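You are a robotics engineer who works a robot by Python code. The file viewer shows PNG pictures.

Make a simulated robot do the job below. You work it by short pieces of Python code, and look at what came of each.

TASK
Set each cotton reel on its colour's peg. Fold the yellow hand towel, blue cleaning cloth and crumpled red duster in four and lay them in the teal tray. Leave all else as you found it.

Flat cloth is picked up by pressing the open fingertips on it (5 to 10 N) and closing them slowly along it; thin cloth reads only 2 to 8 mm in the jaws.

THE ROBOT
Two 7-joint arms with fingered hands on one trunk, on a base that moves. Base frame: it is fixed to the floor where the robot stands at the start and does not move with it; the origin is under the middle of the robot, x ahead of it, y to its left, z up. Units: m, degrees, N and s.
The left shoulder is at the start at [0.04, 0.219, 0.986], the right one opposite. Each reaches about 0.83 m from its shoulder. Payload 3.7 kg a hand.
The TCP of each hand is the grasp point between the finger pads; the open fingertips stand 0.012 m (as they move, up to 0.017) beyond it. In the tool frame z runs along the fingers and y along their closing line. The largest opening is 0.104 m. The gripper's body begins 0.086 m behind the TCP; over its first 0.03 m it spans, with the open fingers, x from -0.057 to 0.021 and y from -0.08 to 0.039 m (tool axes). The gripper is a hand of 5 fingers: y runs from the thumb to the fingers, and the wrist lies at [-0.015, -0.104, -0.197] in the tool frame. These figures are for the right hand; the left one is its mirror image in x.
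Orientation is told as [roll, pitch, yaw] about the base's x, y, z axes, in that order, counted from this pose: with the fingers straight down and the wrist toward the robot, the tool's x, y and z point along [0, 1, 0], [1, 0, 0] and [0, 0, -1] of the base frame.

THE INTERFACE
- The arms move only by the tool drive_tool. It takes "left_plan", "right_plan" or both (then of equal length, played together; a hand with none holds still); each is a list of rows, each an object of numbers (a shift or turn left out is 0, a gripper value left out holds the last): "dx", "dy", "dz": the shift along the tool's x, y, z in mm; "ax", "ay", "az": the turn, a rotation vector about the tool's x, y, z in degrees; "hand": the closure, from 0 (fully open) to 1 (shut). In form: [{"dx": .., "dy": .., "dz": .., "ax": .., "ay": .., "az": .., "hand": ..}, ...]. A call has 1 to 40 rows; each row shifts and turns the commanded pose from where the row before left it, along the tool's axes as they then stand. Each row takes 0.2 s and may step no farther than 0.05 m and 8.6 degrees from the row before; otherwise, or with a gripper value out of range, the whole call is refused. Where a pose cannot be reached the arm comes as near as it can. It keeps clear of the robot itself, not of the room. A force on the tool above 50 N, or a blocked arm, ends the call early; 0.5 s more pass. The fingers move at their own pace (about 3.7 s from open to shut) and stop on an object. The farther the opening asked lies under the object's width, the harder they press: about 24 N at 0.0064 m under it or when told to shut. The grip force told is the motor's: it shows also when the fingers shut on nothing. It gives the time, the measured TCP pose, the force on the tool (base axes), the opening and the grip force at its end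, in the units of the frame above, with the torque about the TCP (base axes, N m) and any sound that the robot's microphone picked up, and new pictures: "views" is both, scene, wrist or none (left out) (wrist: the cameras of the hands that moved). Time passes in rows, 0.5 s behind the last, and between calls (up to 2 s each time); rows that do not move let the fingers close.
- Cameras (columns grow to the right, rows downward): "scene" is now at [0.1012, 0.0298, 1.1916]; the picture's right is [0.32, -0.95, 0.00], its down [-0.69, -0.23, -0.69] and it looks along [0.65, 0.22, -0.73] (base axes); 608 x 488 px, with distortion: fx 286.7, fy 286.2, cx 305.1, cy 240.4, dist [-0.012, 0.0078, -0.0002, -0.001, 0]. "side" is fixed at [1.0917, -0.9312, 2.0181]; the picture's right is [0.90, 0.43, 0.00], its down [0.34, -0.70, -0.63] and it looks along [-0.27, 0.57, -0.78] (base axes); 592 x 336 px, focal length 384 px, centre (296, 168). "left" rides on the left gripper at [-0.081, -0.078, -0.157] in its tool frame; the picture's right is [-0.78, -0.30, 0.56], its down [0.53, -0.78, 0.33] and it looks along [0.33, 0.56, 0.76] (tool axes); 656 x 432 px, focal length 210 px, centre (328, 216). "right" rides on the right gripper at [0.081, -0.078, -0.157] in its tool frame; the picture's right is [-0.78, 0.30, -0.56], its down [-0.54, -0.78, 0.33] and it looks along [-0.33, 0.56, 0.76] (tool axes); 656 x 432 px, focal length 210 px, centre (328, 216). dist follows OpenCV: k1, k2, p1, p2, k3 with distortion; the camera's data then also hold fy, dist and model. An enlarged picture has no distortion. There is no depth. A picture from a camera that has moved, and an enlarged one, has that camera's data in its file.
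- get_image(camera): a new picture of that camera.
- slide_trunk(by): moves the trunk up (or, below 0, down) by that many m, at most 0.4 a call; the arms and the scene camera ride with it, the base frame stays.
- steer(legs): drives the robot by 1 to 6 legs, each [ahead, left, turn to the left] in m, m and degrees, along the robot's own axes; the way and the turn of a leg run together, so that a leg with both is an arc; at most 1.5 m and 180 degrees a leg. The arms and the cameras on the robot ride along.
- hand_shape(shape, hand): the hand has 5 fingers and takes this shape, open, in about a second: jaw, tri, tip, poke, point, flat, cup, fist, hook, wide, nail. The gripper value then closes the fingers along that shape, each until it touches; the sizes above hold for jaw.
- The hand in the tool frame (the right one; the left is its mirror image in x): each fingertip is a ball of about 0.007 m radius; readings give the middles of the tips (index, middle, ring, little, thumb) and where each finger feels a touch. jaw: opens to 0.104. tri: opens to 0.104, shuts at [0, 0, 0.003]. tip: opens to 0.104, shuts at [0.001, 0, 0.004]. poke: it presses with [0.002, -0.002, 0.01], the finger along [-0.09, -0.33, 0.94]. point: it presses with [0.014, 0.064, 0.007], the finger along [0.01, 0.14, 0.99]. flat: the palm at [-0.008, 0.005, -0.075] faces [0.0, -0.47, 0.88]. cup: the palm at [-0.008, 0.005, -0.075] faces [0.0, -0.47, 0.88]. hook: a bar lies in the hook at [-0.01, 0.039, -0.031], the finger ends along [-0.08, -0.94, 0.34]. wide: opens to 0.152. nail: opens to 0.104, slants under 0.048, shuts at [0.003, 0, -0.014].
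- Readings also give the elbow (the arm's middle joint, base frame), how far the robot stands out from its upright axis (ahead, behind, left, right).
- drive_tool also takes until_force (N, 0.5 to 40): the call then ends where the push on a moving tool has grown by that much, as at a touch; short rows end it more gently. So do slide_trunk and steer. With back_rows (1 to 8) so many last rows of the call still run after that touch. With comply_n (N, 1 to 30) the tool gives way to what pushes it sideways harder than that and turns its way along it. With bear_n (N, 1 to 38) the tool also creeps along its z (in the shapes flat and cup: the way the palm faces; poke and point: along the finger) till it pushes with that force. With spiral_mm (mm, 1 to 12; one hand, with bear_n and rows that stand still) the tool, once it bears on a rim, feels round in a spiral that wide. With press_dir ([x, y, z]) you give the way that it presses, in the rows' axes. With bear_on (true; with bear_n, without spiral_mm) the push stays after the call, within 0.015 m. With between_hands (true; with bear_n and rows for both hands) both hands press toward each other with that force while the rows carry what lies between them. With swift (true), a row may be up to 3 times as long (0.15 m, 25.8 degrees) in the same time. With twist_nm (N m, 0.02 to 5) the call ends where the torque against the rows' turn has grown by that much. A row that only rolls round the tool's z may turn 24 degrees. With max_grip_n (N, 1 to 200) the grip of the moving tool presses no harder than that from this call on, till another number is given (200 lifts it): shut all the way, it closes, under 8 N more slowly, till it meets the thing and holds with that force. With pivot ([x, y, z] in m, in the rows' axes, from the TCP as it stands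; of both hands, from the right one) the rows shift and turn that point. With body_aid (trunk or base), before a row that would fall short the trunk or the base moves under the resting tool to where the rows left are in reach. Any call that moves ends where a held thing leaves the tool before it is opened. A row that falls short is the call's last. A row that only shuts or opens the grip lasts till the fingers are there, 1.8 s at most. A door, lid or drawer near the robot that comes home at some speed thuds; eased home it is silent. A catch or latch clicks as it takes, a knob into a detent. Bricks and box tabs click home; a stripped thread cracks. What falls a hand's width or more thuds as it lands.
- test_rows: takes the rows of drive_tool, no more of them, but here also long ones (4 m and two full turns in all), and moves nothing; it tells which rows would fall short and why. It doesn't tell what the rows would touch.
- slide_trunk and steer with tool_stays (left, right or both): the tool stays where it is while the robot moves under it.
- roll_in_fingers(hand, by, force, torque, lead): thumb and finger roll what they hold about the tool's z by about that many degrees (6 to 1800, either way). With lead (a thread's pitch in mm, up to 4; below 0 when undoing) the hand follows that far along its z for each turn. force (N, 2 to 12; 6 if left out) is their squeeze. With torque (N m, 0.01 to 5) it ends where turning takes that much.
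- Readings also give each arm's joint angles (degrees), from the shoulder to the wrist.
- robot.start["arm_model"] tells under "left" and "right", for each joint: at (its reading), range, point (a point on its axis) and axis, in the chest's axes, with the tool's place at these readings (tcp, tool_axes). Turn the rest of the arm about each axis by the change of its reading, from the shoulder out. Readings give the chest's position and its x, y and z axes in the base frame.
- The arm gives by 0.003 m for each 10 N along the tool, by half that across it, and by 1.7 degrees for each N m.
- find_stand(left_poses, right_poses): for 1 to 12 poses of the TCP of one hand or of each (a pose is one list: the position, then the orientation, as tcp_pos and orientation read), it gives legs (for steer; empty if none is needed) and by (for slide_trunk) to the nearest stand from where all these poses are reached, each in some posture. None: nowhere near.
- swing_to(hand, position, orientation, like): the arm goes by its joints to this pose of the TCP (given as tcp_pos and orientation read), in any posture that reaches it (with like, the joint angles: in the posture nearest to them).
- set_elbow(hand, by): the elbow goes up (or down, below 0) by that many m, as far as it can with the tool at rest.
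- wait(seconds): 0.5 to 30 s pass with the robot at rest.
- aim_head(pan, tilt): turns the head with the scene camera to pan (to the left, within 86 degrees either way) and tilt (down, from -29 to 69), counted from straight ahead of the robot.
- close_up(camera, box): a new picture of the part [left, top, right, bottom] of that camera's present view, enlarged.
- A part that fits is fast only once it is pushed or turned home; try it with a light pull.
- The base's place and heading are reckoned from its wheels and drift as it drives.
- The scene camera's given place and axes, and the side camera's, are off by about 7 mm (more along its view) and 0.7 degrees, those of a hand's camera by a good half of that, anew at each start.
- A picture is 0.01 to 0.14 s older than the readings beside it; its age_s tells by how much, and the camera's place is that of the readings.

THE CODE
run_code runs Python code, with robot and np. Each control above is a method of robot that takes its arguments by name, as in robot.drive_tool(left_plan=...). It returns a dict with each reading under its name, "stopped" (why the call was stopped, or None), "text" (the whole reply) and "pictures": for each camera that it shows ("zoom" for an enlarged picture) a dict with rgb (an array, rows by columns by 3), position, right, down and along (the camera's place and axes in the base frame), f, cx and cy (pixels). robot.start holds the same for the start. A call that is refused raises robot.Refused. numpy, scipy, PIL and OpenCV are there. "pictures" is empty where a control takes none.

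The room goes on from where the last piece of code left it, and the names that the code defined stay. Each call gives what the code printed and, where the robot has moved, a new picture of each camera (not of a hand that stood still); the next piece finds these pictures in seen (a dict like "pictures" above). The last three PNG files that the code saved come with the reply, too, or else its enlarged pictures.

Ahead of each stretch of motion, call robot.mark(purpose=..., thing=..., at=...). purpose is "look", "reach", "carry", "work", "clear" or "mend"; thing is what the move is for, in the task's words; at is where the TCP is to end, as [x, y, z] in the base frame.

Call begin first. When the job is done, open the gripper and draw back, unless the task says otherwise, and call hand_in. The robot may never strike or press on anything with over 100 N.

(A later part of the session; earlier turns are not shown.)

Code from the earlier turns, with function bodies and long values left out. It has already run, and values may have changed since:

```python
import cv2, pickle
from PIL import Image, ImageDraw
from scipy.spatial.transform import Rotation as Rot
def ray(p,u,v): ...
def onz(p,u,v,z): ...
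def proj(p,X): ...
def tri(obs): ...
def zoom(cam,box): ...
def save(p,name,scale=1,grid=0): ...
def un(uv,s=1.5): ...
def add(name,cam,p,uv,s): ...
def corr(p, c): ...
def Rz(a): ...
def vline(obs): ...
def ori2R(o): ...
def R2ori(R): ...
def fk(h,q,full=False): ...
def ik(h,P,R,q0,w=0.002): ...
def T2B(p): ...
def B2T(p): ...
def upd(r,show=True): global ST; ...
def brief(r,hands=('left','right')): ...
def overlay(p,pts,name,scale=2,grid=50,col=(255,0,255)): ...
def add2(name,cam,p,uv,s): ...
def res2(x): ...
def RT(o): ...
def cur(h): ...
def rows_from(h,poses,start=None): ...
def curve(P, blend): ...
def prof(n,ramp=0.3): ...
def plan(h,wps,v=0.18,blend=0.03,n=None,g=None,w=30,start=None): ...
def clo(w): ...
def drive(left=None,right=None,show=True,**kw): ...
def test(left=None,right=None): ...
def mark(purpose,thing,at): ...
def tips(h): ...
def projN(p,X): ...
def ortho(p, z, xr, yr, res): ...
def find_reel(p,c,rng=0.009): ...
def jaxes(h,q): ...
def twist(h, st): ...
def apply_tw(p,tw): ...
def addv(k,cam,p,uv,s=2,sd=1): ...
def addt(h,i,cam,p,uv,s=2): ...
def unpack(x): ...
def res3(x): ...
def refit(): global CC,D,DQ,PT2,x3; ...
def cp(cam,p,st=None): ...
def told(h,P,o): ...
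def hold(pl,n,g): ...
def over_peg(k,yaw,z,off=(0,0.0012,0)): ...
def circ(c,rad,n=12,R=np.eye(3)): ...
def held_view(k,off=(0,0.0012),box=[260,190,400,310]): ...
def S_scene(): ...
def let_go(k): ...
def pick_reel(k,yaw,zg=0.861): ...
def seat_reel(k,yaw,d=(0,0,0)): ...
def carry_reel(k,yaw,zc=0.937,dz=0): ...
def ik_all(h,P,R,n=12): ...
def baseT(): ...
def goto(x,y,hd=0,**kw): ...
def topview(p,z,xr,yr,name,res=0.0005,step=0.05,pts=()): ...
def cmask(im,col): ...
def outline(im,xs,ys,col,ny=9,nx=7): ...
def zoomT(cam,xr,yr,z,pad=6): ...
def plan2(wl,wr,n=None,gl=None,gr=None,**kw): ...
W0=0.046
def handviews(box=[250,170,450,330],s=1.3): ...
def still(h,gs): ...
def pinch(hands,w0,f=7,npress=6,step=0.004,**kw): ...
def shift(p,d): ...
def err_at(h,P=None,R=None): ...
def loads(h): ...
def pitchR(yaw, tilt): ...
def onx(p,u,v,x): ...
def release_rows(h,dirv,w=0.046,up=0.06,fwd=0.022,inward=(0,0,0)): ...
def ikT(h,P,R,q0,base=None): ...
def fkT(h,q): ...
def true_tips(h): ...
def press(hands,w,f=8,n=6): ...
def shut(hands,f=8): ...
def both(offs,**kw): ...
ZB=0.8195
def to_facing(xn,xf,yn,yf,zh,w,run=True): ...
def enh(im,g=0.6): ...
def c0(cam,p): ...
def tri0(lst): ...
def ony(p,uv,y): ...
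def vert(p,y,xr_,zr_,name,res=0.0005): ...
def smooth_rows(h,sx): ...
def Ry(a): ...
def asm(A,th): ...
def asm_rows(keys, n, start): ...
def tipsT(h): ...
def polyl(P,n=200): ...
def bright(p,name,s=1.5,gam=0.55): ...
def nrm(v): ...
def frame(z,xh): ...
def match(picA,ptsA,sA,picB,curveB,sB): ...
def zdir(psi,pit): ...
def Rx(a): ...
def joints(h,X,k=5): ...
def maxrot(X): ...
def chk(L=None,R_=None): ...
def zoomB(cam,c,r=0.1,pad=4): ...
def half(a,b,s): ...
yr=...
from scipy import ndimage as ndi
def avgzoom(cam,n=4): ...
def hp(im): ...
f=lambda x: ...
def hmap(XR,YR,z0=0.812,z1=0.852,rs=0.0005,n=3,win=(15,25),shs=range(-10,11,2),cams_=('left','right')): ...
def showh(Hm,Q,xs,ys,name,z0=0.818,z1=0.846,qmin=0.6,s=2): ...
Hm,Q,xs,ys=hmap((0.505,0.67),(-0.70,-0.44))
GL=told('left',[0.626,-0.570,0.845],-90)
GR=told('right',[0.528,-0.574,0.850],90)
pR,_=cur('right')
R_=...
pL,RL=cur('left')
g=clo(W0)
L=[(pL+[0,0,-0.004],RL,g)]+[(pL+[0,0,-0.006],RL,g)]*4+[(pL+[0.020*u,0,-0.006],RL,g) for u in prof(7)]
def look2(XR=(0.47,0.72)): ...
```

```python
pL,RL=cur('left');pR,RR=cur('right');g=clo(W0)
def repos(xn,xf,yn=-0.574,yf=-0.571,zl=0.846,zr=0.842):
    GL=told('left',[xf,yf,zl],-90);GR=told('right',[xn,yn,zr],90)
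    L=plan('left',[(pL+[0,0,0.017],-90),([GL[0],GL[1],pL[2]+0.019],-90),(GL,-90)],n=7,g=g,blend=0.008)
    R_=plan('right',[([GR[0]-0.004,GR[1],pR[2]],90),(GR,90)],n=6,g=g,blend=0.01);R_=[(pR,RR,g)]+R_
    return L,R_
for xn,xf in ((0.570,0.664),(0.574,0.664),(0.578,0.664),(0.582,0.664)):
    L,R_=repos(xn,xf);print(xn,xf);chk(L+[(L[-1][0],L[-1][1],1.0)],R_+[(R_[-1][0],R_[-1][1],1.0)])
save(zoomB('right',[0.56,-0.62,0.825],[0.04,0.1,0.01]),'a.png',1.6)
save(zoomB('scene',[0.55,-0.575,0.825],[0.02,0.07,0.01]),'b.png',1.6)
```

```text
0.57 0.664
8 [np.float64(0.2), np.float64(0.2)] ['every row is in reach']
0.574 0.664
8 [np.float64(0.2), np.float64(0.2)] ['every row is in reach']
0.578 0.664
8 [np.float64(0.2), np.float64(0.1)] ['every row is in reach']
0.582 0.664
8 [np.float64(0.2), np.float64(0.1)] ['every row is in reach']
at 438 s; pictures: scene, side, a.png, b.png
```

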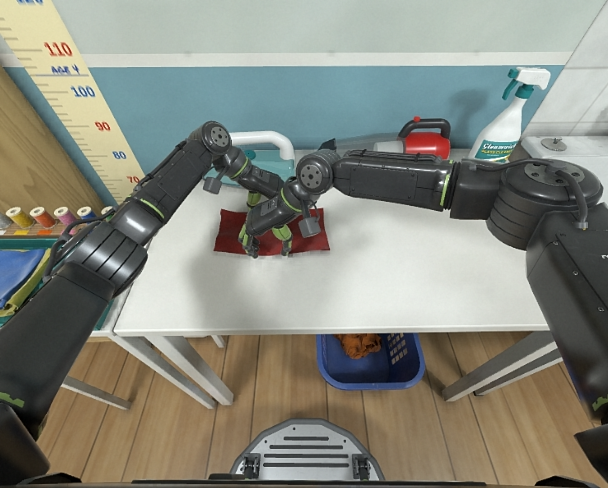

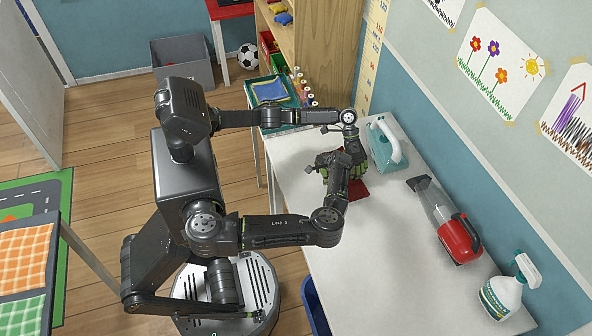

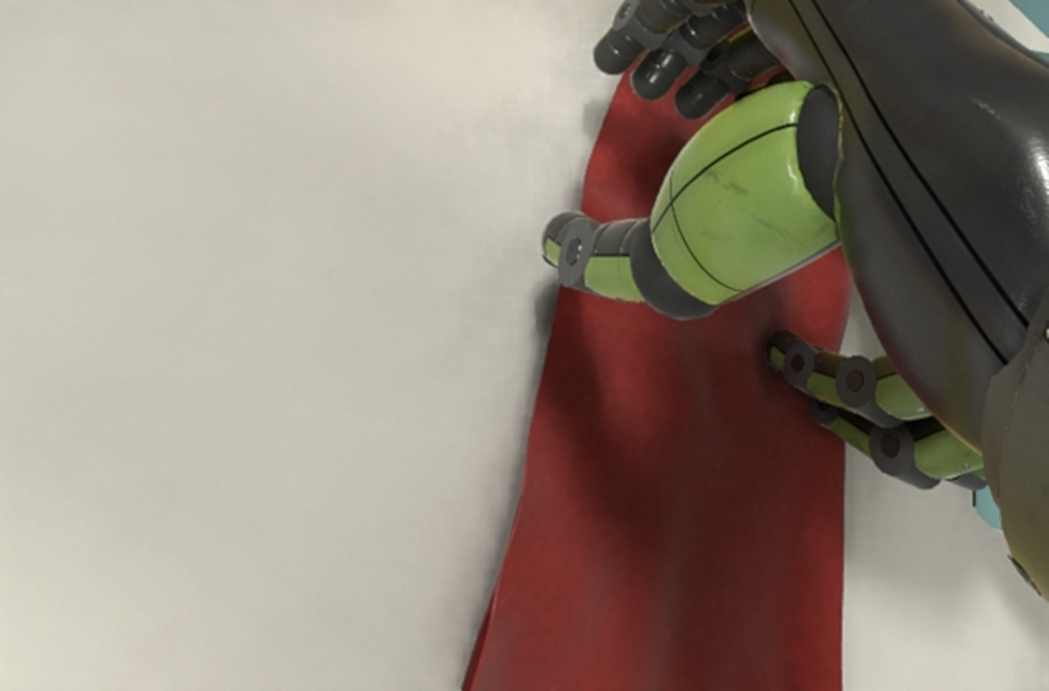

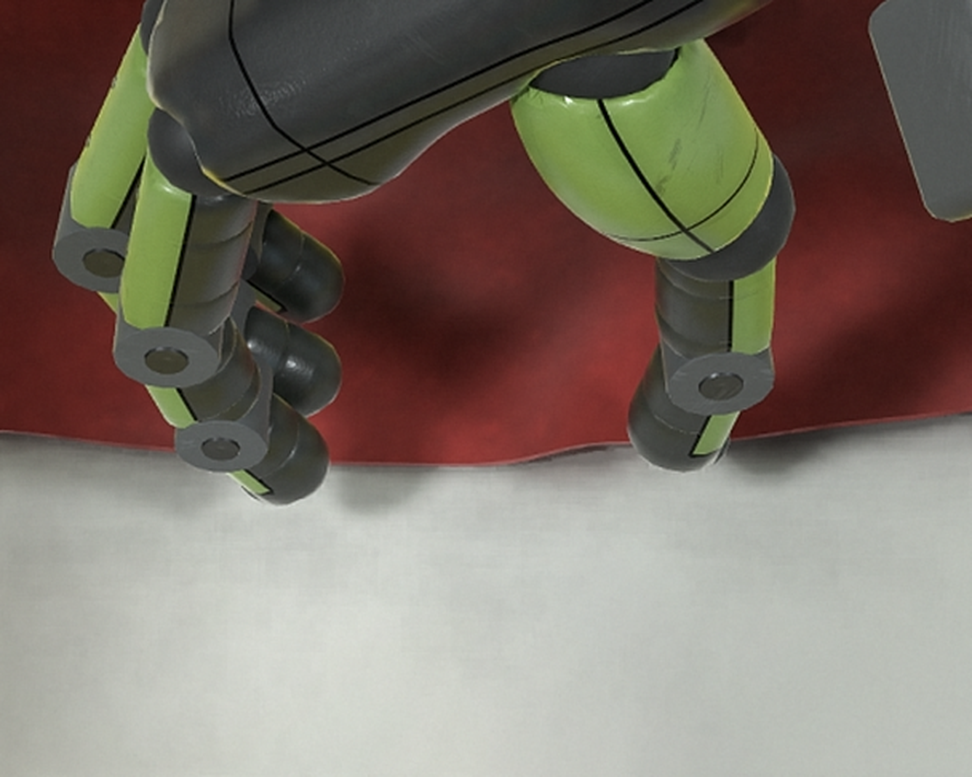

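```python
bright(zoomB('scene',[0.545,-0.60,0.822],[0.008,0.035,0.004]),'a.png',1.8,0.6)
bright(zoomB('scene',[0.55,-0.665,0.822],[0.008,0.045,0.004]),'b.png',1.8,0.6)
bright(zoomB('scene',[0.55,-0.49,0.822],[0.008,0.055,0.004]),'c.png',1.8,0.6)
```

```text
at 438 s; pictures: a.png, b.png, c.png
```

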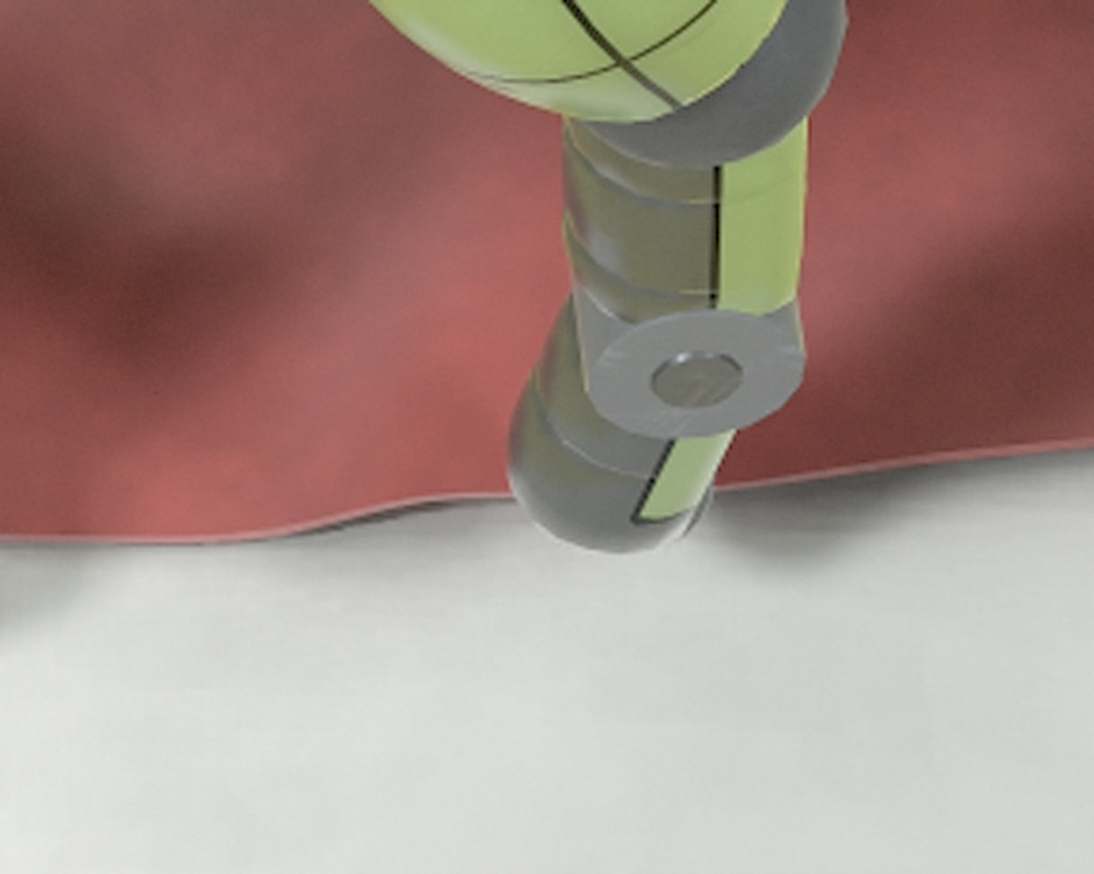

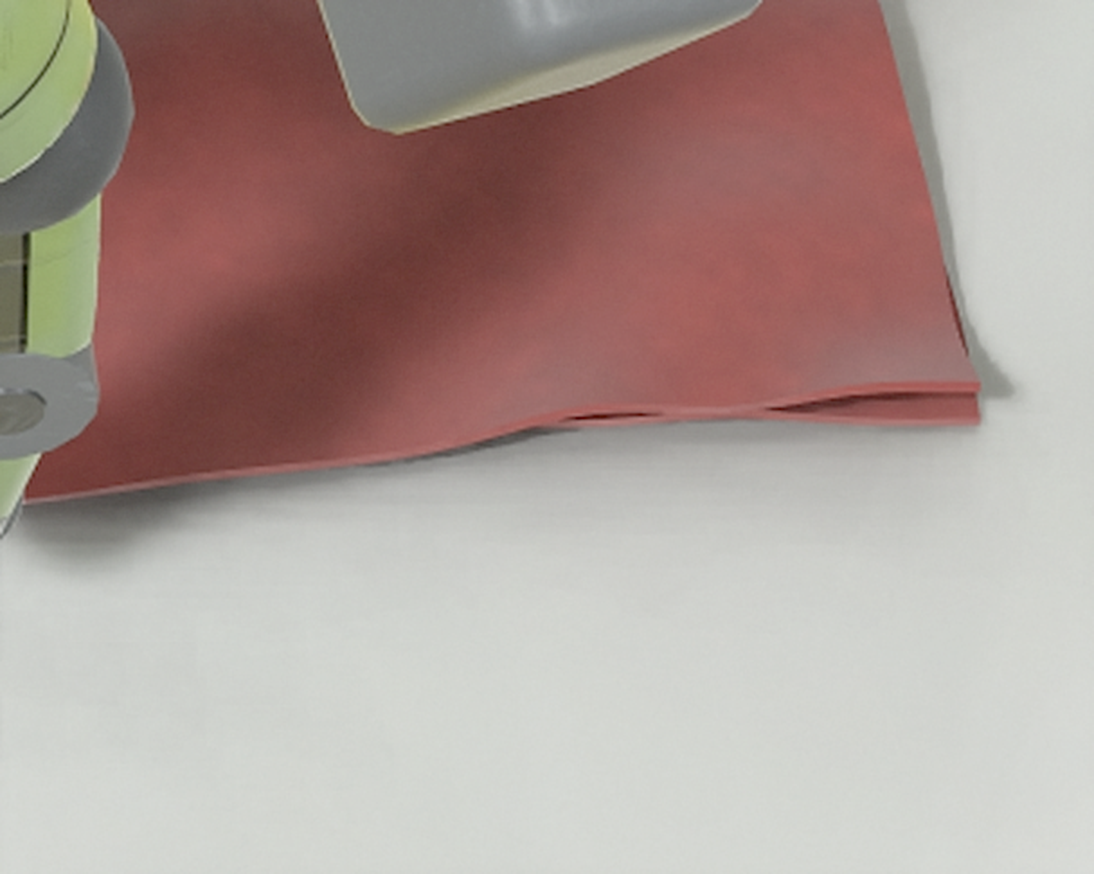

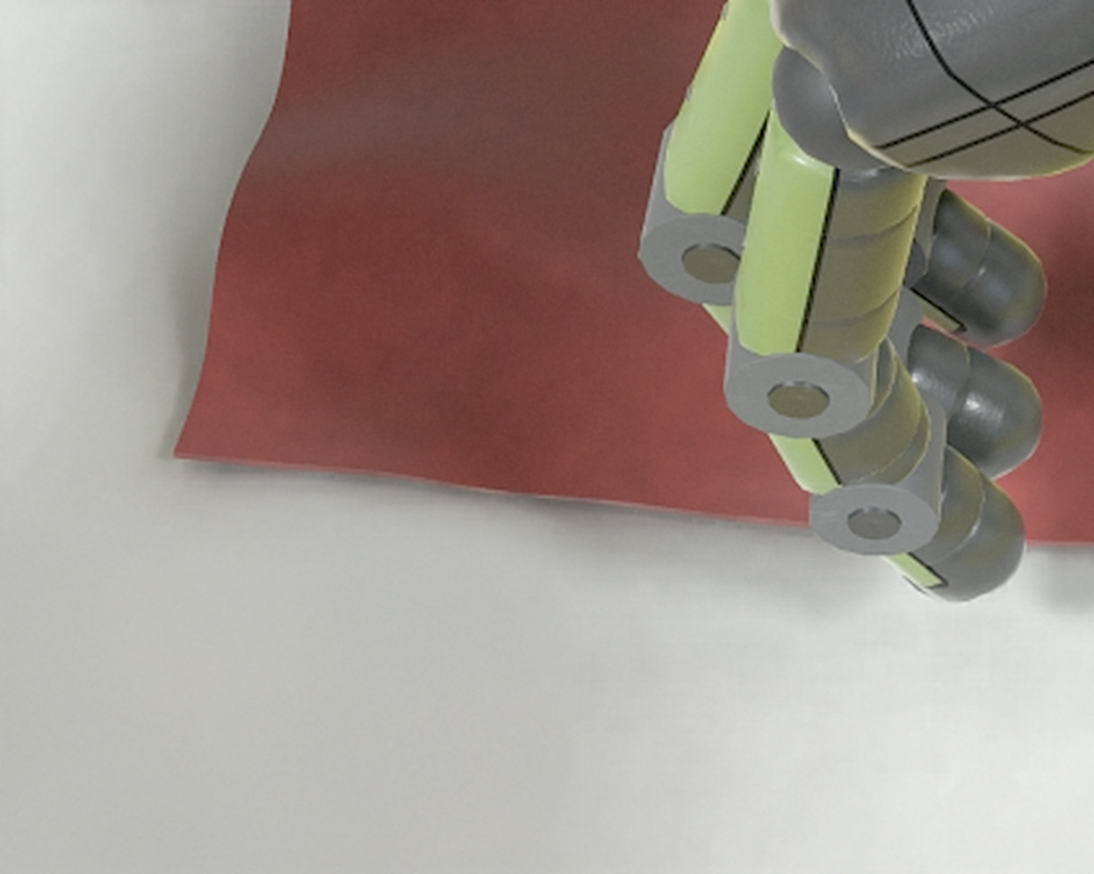

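```python
L,R_=repos(0.574,0.665,zl=0.847,zr=0.846)
if chk(L,R_):
    mark('reach','crumpled red duster',R_[-1][0])
    r=drive(L,R_)
    look2()
    for h in ('left','right'): print(h,np.round(tipsT(h),4))
```

```text
7 [np.float64(0.2), np.float64(0.1)] ['every row is in reach']
t 440.0 stopped None base [0.4882, -0.4455, 43.4] chest [0.49, -0.4409, 1.1343]
  left T [ 0.6652 -0.5745  0.8508] ori [  0.1   0.3 -90.1] F [-0.3, -0.3, 0.3] w 0.0469 g 0.0 q [71.0, 9.8, -49.6, 35.4, 84.3, -82.8, -73.9]
  right T [ 0.5736 -0.5697  0.8477] ori [-0.   0.1 89.7] F [-0.4, 0.1, 0.4] w 0.0465 g 0.0 q [82.6, 7.9, -94.8, 62.7, 111.2, -52.4, -44.8]
left [[ 0.659  -0.6004  0.842 ]
 [ 0.6772 -0.6013  0.842 ]
 [ 0.6937 -0.6016  0.8454]
 [ 0.709  -0.603   0.8577]
 [ 0.6661 -0.5397  0.8436]]
right [[ 0.5682 -0.5442  0.8426]
 [ 0.5854 -0.544   0.8418]
 [ 0.6021 -0.5435  0.8465]
 [ 0.6174 -0.5411  0.8574]
 [ 0.5739 -0.6064  0.8433]]
at 440 s; pictures: scene, right, left, side, a.png, b.png, c.png
```

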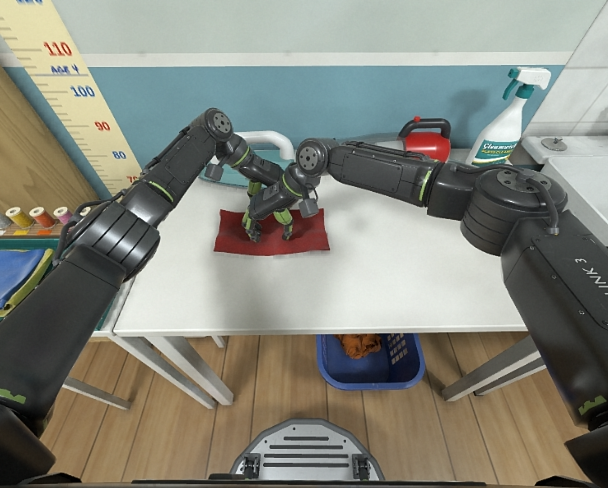

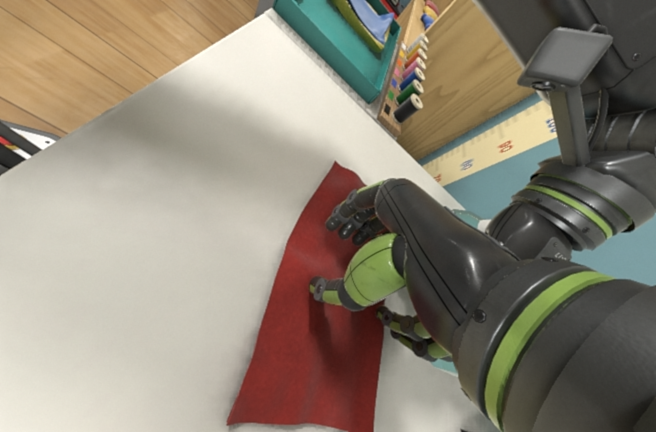

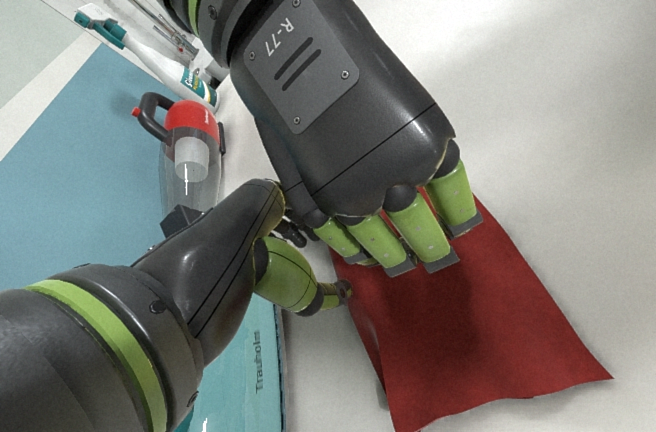

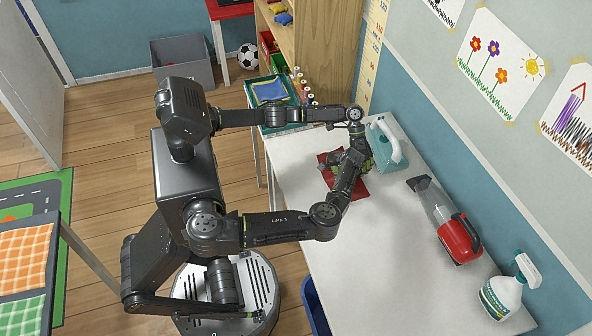

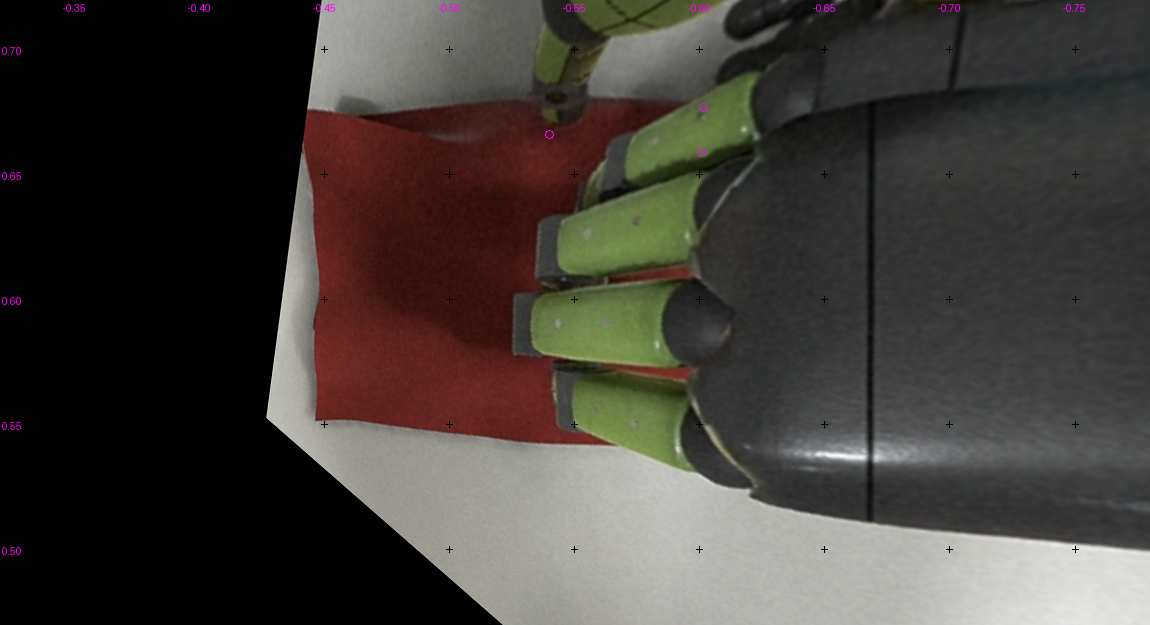

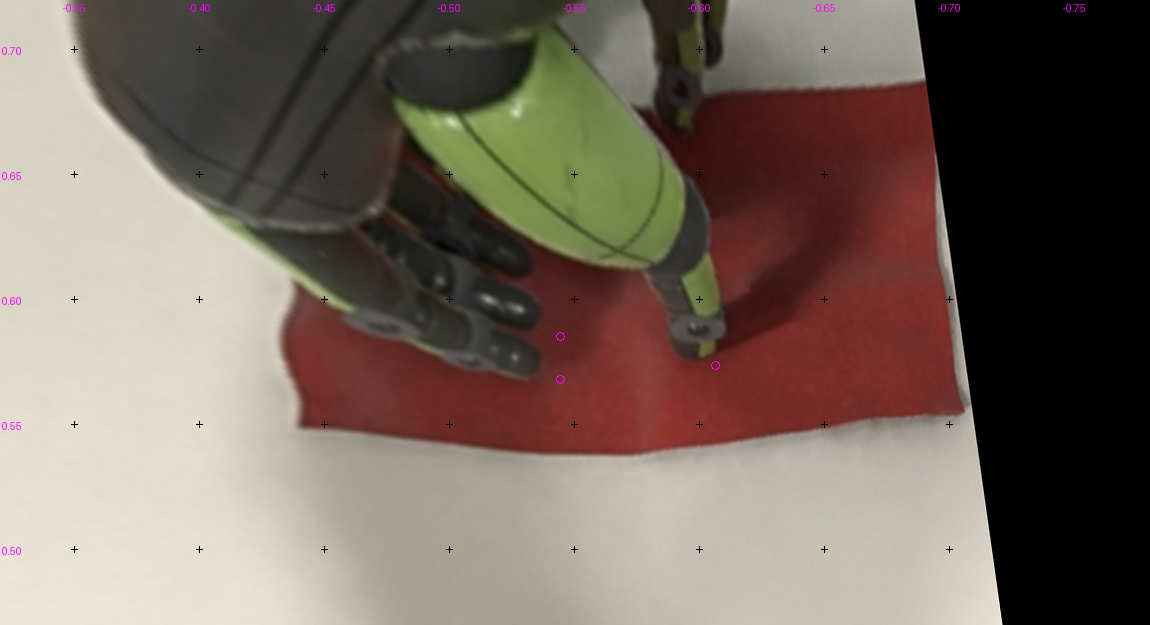

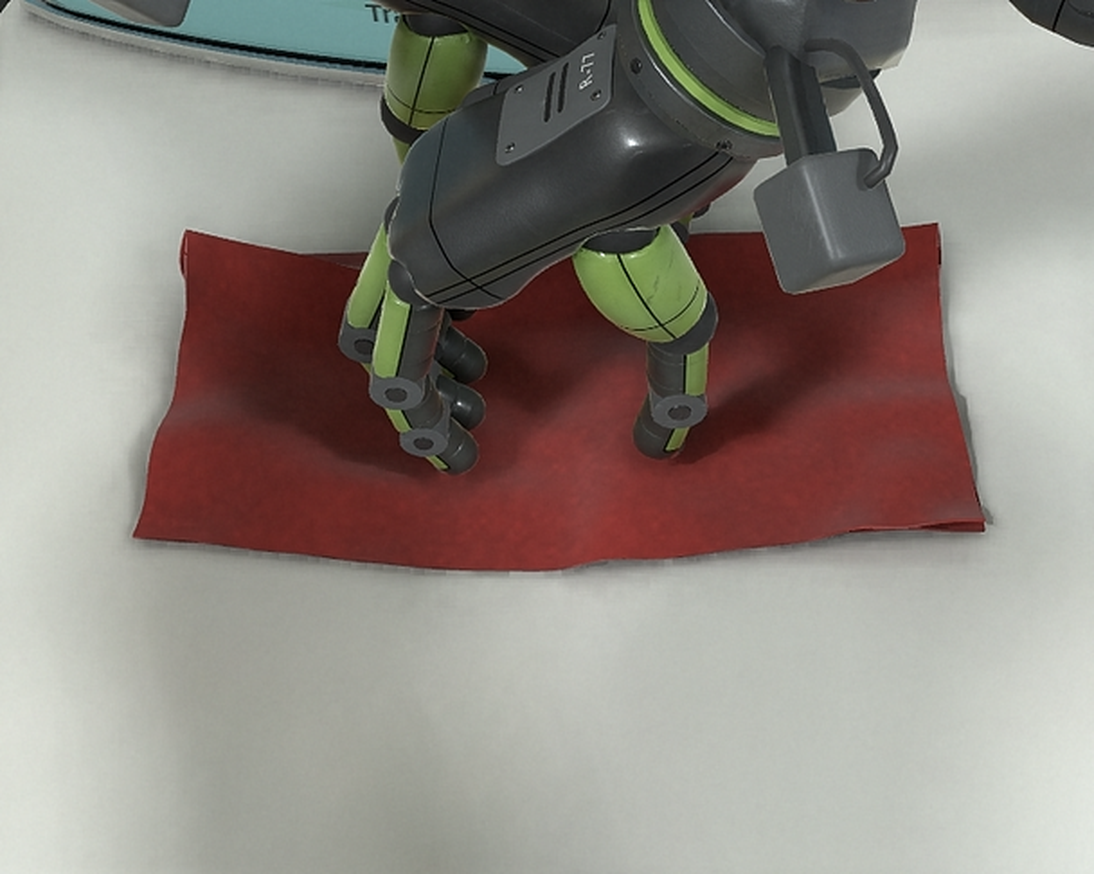

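```python
mark('work','crumpled red duster',[0.574,-0.574,0.832])
r=press(['left','right'],W0,7.5,n=8)
look2()
```

```text
t 442.1 stopped None base [0.4882, -0.4455, 43.4] chest [0.4888, -0.4425, 1.1343]
  left T [ 0.6641 -0.5748  0.8371] ori [  0.4  -0.1 -90. ] F [-0.4, 0.6, 8.0] w 0.0455 g 0.2 q [69.9, 9.3, -49.2, 33.6, 84.1, -81.5, -76.0]
  right T [ 0.5742 -0.5689  0.8339] ori [-0.1 -0.3 89.7] F [-0.1, -1.2, 7.6] w 0.0465 g 0.0 q [80.6, 7.4, -94.4, 60.9, 110.8, -51.7, -46.5]
left F(T) [0.0251 0.3615 3.57  ] F now [0.1212 0.7109 8.    ] M tool [-0.2037  0.0411 -0.0414] tips [[-0.0061, 0.0292, 0.0041], [0.0104, 0.0285, 0.0046], [0.0278, 0.031, 0.0004], [0.0431, 0.0323, -0.0119], [0.0001, -0.0308, 0.0025]]
right F(T) [-0.2872 -0.3477  3.24  ] F now [-0.8967 -0.8037  7.6   ] M tool [-0.098   0.0316  0.0003] tips [[0.006, 0.0301, 0.0036], [-0.0106, 0.0301, 0.003], [-0.0279, 0.0309, -0.0003], [-0.0432, 0.0334, -0.0112], [0.0, -0.0321, 0.003]]
at 442 s; pictures: scene, right, left, side, a.png, b.png, c.png
```

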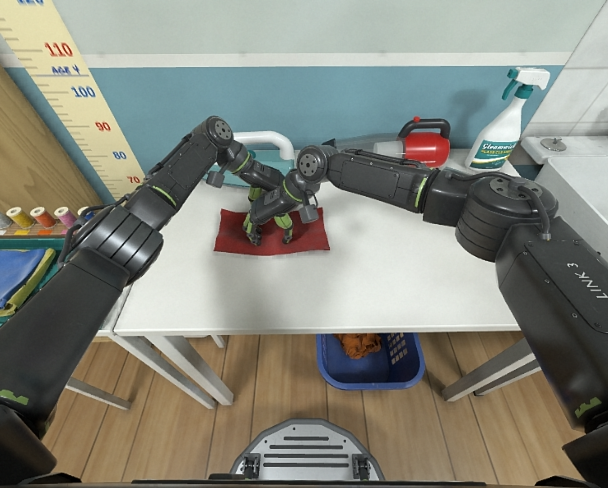

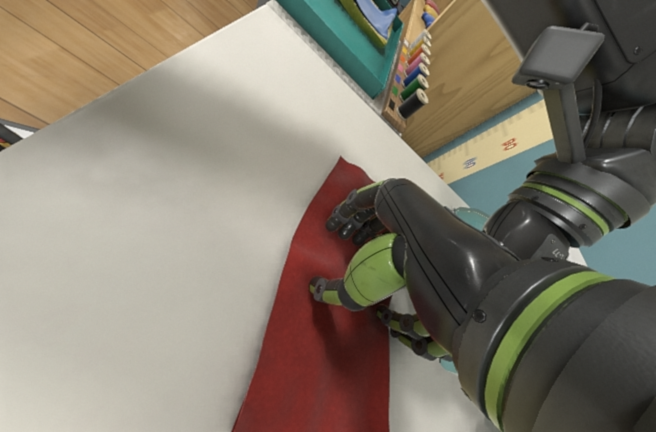

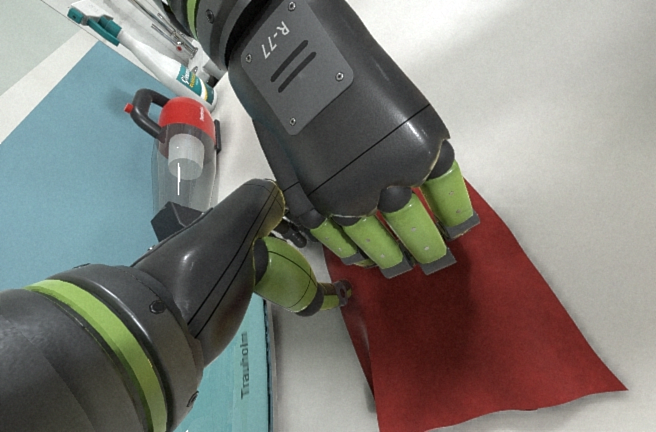

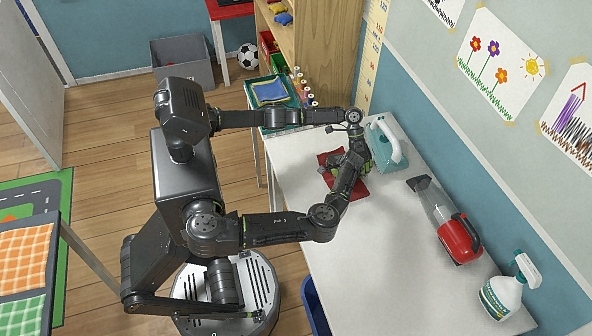

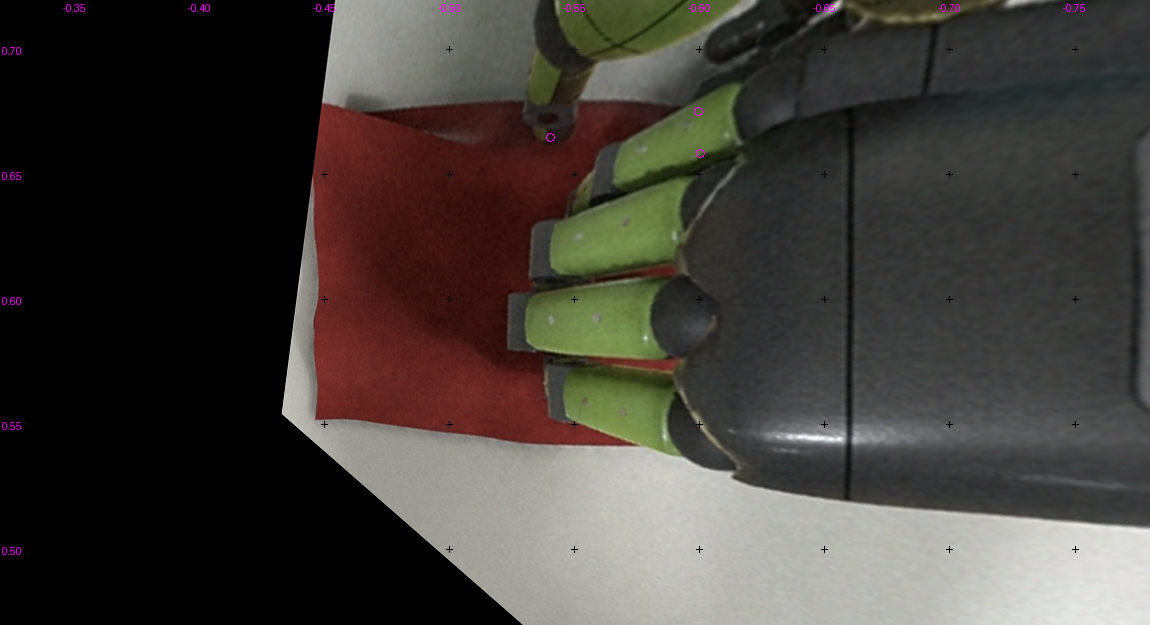

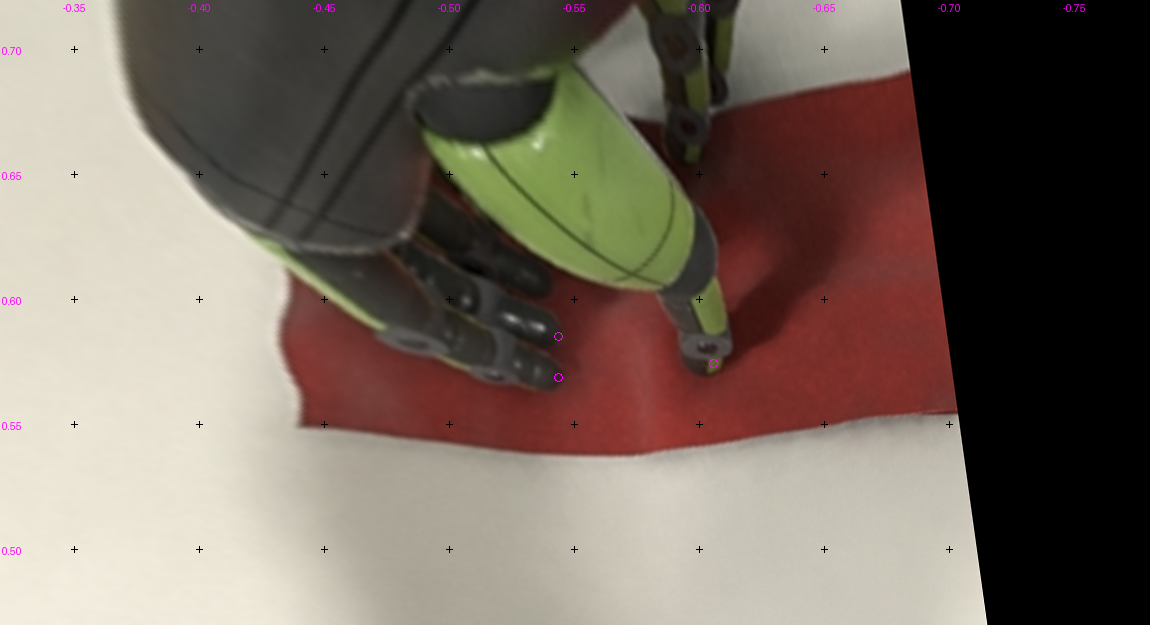

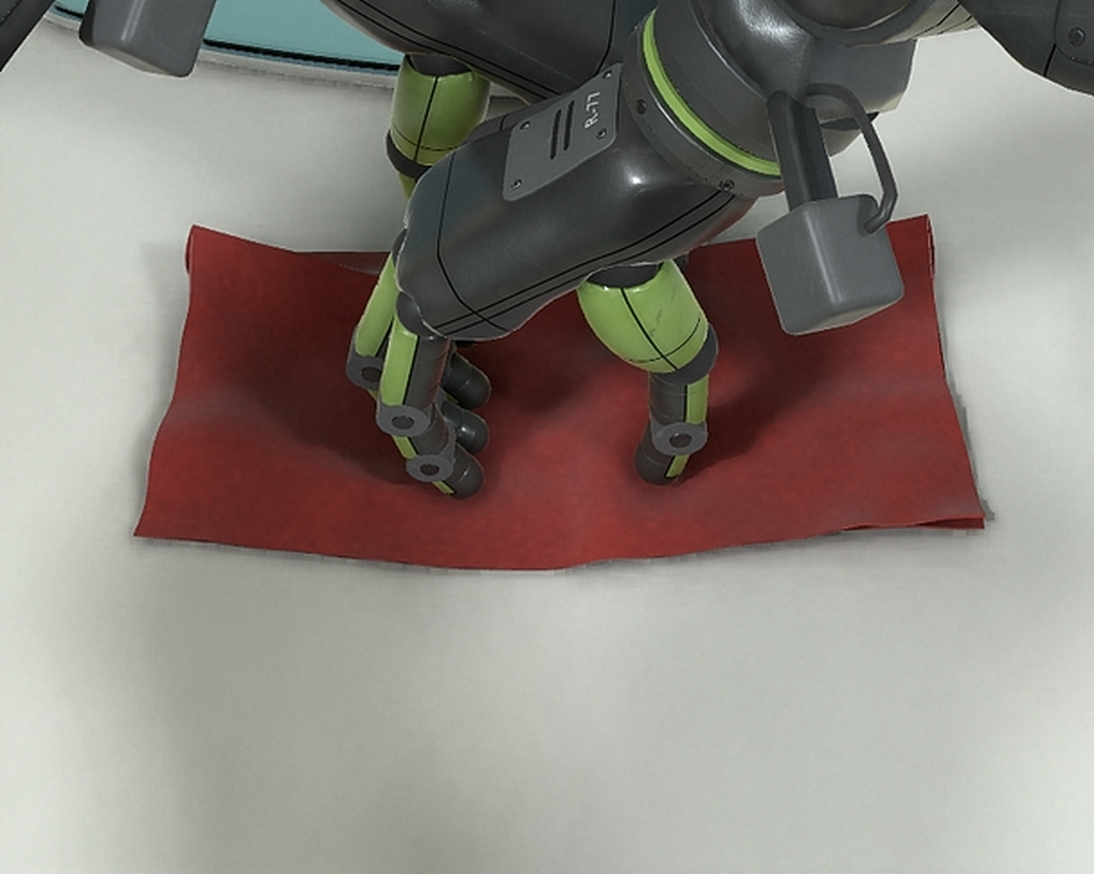

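```python
print(r['text'])
save(zoomB('left',[0.666,-0.54,0.826],[0.025,0.03,0.012]),'a.png',1.4)
```

```text
clock: 442.1
left_tcp_pos: [0.8775, 0.0381, 0.8371]
left_orientation: [0.4, -0.1, -46.6]
left_ft_force: [-0.4, 0.6, 8.0]
left_mean force: [-0.23, 0.28, 3.57]
left_still pressing with: 7.5
left_moment: [-0.12, -0.17, 0.04]
left_grip_width: 0.0455
left_grasp_force: 0.2
left_shape: jaw
left_fingertips: [[-0.0061, 0.0292, 0.0041], [0.0104, 0.0285, 0.0046], [0.0278, 0.031, 0.0004], [0.0431, 0.0323, -0.0119], [0.0001, -0.0308, 0.0025]]
left_joint angles: [69.9, 9.3, -49.2, 33.6, 84.1, -81.5, -76.0]
left_elbow: [0.56, -0.0242, 1.039]
right_tcp_pos: [0.8081, -0.0193, 0.8339]
right_orientation: [-0.1, -0.3, 133.1]
right_ft_force: [-0.1, -1.2, 7.6]
right_mean force: [0.03, -0.45, 3.24]
right_still pressing with: 7.5
right_moment: [0.05, 0.09, 0.0]
right_grip_width: 0.0465
right_grasp_force: 0.0
right_shape: jaw
right_fingertips: [[0.006, 0.0301, 0.0036], [-0.0106, 0.0301, 0.003], [-0.0279, 0.0309, -0.0003], [-0.0432, 0.0334, -0.0112], [0.0, -0.0321, 0.003]]
right_joint angles: [80.6, 7.4, -94.4, 60.9, 110.8, -51.7, -46.5]
right_elbow: [0.909, -0.3759, 1.0819]
left joints allow a turn about the tool's z of: [0.0, -100.0]
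right joints allow a turn about the tool's z of: [20.0, -30.0]
trunk travel left (down, up): [-0.37, 0.101]
robot x, y, heading: [0.4882, -0.4455, 43.4]
stands out: [0.68, 0.36, 0.33, 0.31]
chest position: [0.4888, -0.4425, 1.1343]
chest axes: [[0.7271, 0.6865, -0.0016], [-0.6865, 0.7271, -0.0002], [0.001, 0.0013, 1.0]]
head pan, tilt: [0.1, 49.9]
at 442 s; pictures: a.png
```

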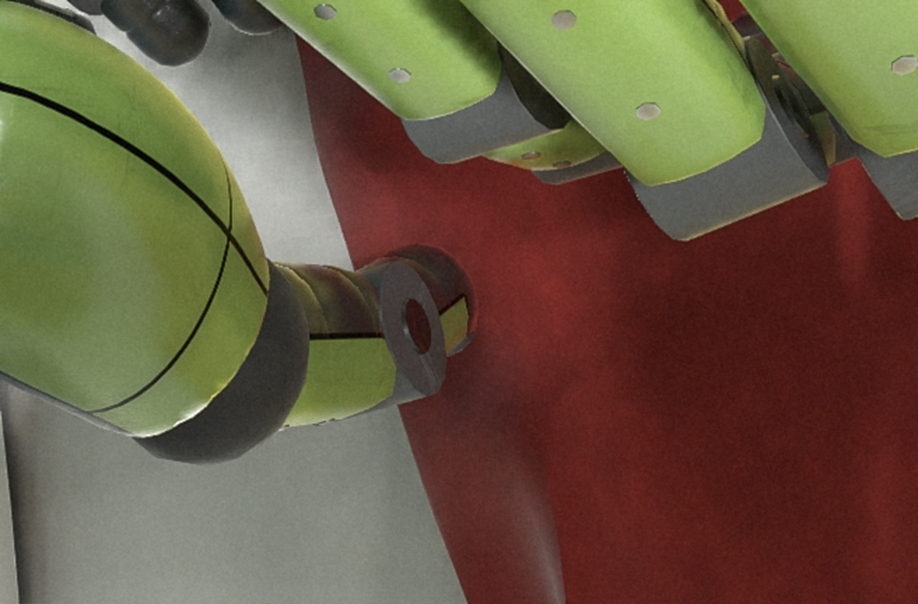

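```python
pL,RL=cur('left');pR,RR=cur('right');g=clo(W0)
RL2=RL@Rot.from_rotvec([np.radians(-1.0),0,0]).as_matrix()
r=drive([(pL,RL2,g)]*3,[(pR,RR,g)]*3,bear_n=7.5,bear_on=True)
loads('left');loads('right')
```

```text
t 443.2 stopped None base [0.4882, -0.4455, 43.4] chest [0.4888, -0.4424, 1.1343]
  left T [ 0.6643 -0.5743  0.8369] ori [  0.4  -1.  -89.9] F [-0.8, 1.3, 7.3] w 0.0459 g 0.1 q [69.7, 9.5, -48.6, 33.5, 84.6, -81.4, -76.5]
  right T [ 0.5744 -0.5688  0.8339] ori [-0.1 -0.3 89.7] F [0.2, -1.1, 7.7] w 0.0462 g 0.1 q [80.6, 7.3, -94.4, 60.9, 110.9, -51.8, -46.6]
left F(T) [-0.4931  1.6625  7.65  ] F now [0.3111 1.4944 7.3   ] M tool [-0.1128  0.0037 -0.0407] tips [[-0.007, 0.03, 0.0035], [0.0113, 0.0302, 0.0038], [0.0278, 0.031, 0.0004], [0.0431, 0.0323, -0.0119], [0.0001, -0.0308, 0.0025]]
right F(T) [-0.5368 -1.0198  7.62  ] F now [-0.6099 -0.937   7.7   ] M tool [-0.0835  0.0454 -0.0396] tips [[0.006, 0.0301, 0.0036], [-0.0106, 0.0301, 0.003], [-0.0279, 0.0309, -0.0003], [-0.0432, 0.0334, -0.0112], [-0.0007, -0.0312, 0.0022]]
at 443 s; pictures: scene, side
```

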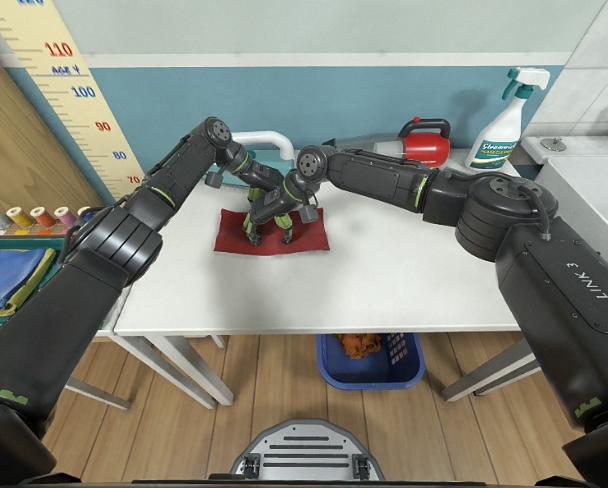

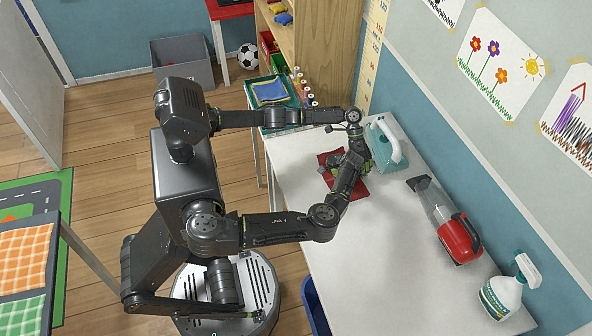

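```python
r=shut(['left','right'],7.5)
save(zoom('scene',[195,195,345,280]),'a.png',1.8)
save(zoom('right',[230,160,430,400]),'b.png',1.6)
save(zoom('left',[280,180,620,432]),'c.png',1.4)
```

```text
t 446.2 stopped None base [0.4882, -0.4455, 43.4] chest [0.4891, -0.4425, 1.1343]
  left T [ 0.6643 -0.5752  0.8378] ori [  0.5  -0.9 -90. ] F [-0.3, 0.3, 7.3] w 0.0 g 24.2 q [69.7, 9.5, -48.7, 33.9, 84.4, -81.4, -76.3]
  right T [ 0.5746 -0.5695  0.8344] ori [-0.3  0.  89.6] F [0.7, -0.5, 7.0] w 0.0 g 23.6 q [80.8, 7.3, -94.6, 61.1, 110.5, -51.8, -46.2]
left F(T) [-1.0788  0.3725  7.05  ] F now [-0.0121  0.4241  7.3   ] M tool [-0.0755  0.0801 -0.0094] tips [[-0.0022, 0.0097, 0.0048], [0.011, 0.0068, 0.0053], [0.0288, 0.0003, 0.0004], [0.0429, 0.0015, -0.0116], [-0.0004, -0.0062, 0.0034]]
right F(T) [ 0.6118 -1.1144  6.99  ] F now [ 0.1656 -0.8442  7.    ] M tool [ 0.1053 -0.0249  0.0094] tips [[0.0045, 0.0045, 0.0039], [-0.012, 0.0055, 0.0048], [-0.0281, -0.0002, 0.0011], [-0.0432, 0.002, -0.0122], [-0.002, -0.0086, 0.0032]]
at 446 s; pictures: scene, right, left, side, a.png, b.png, c.png
```

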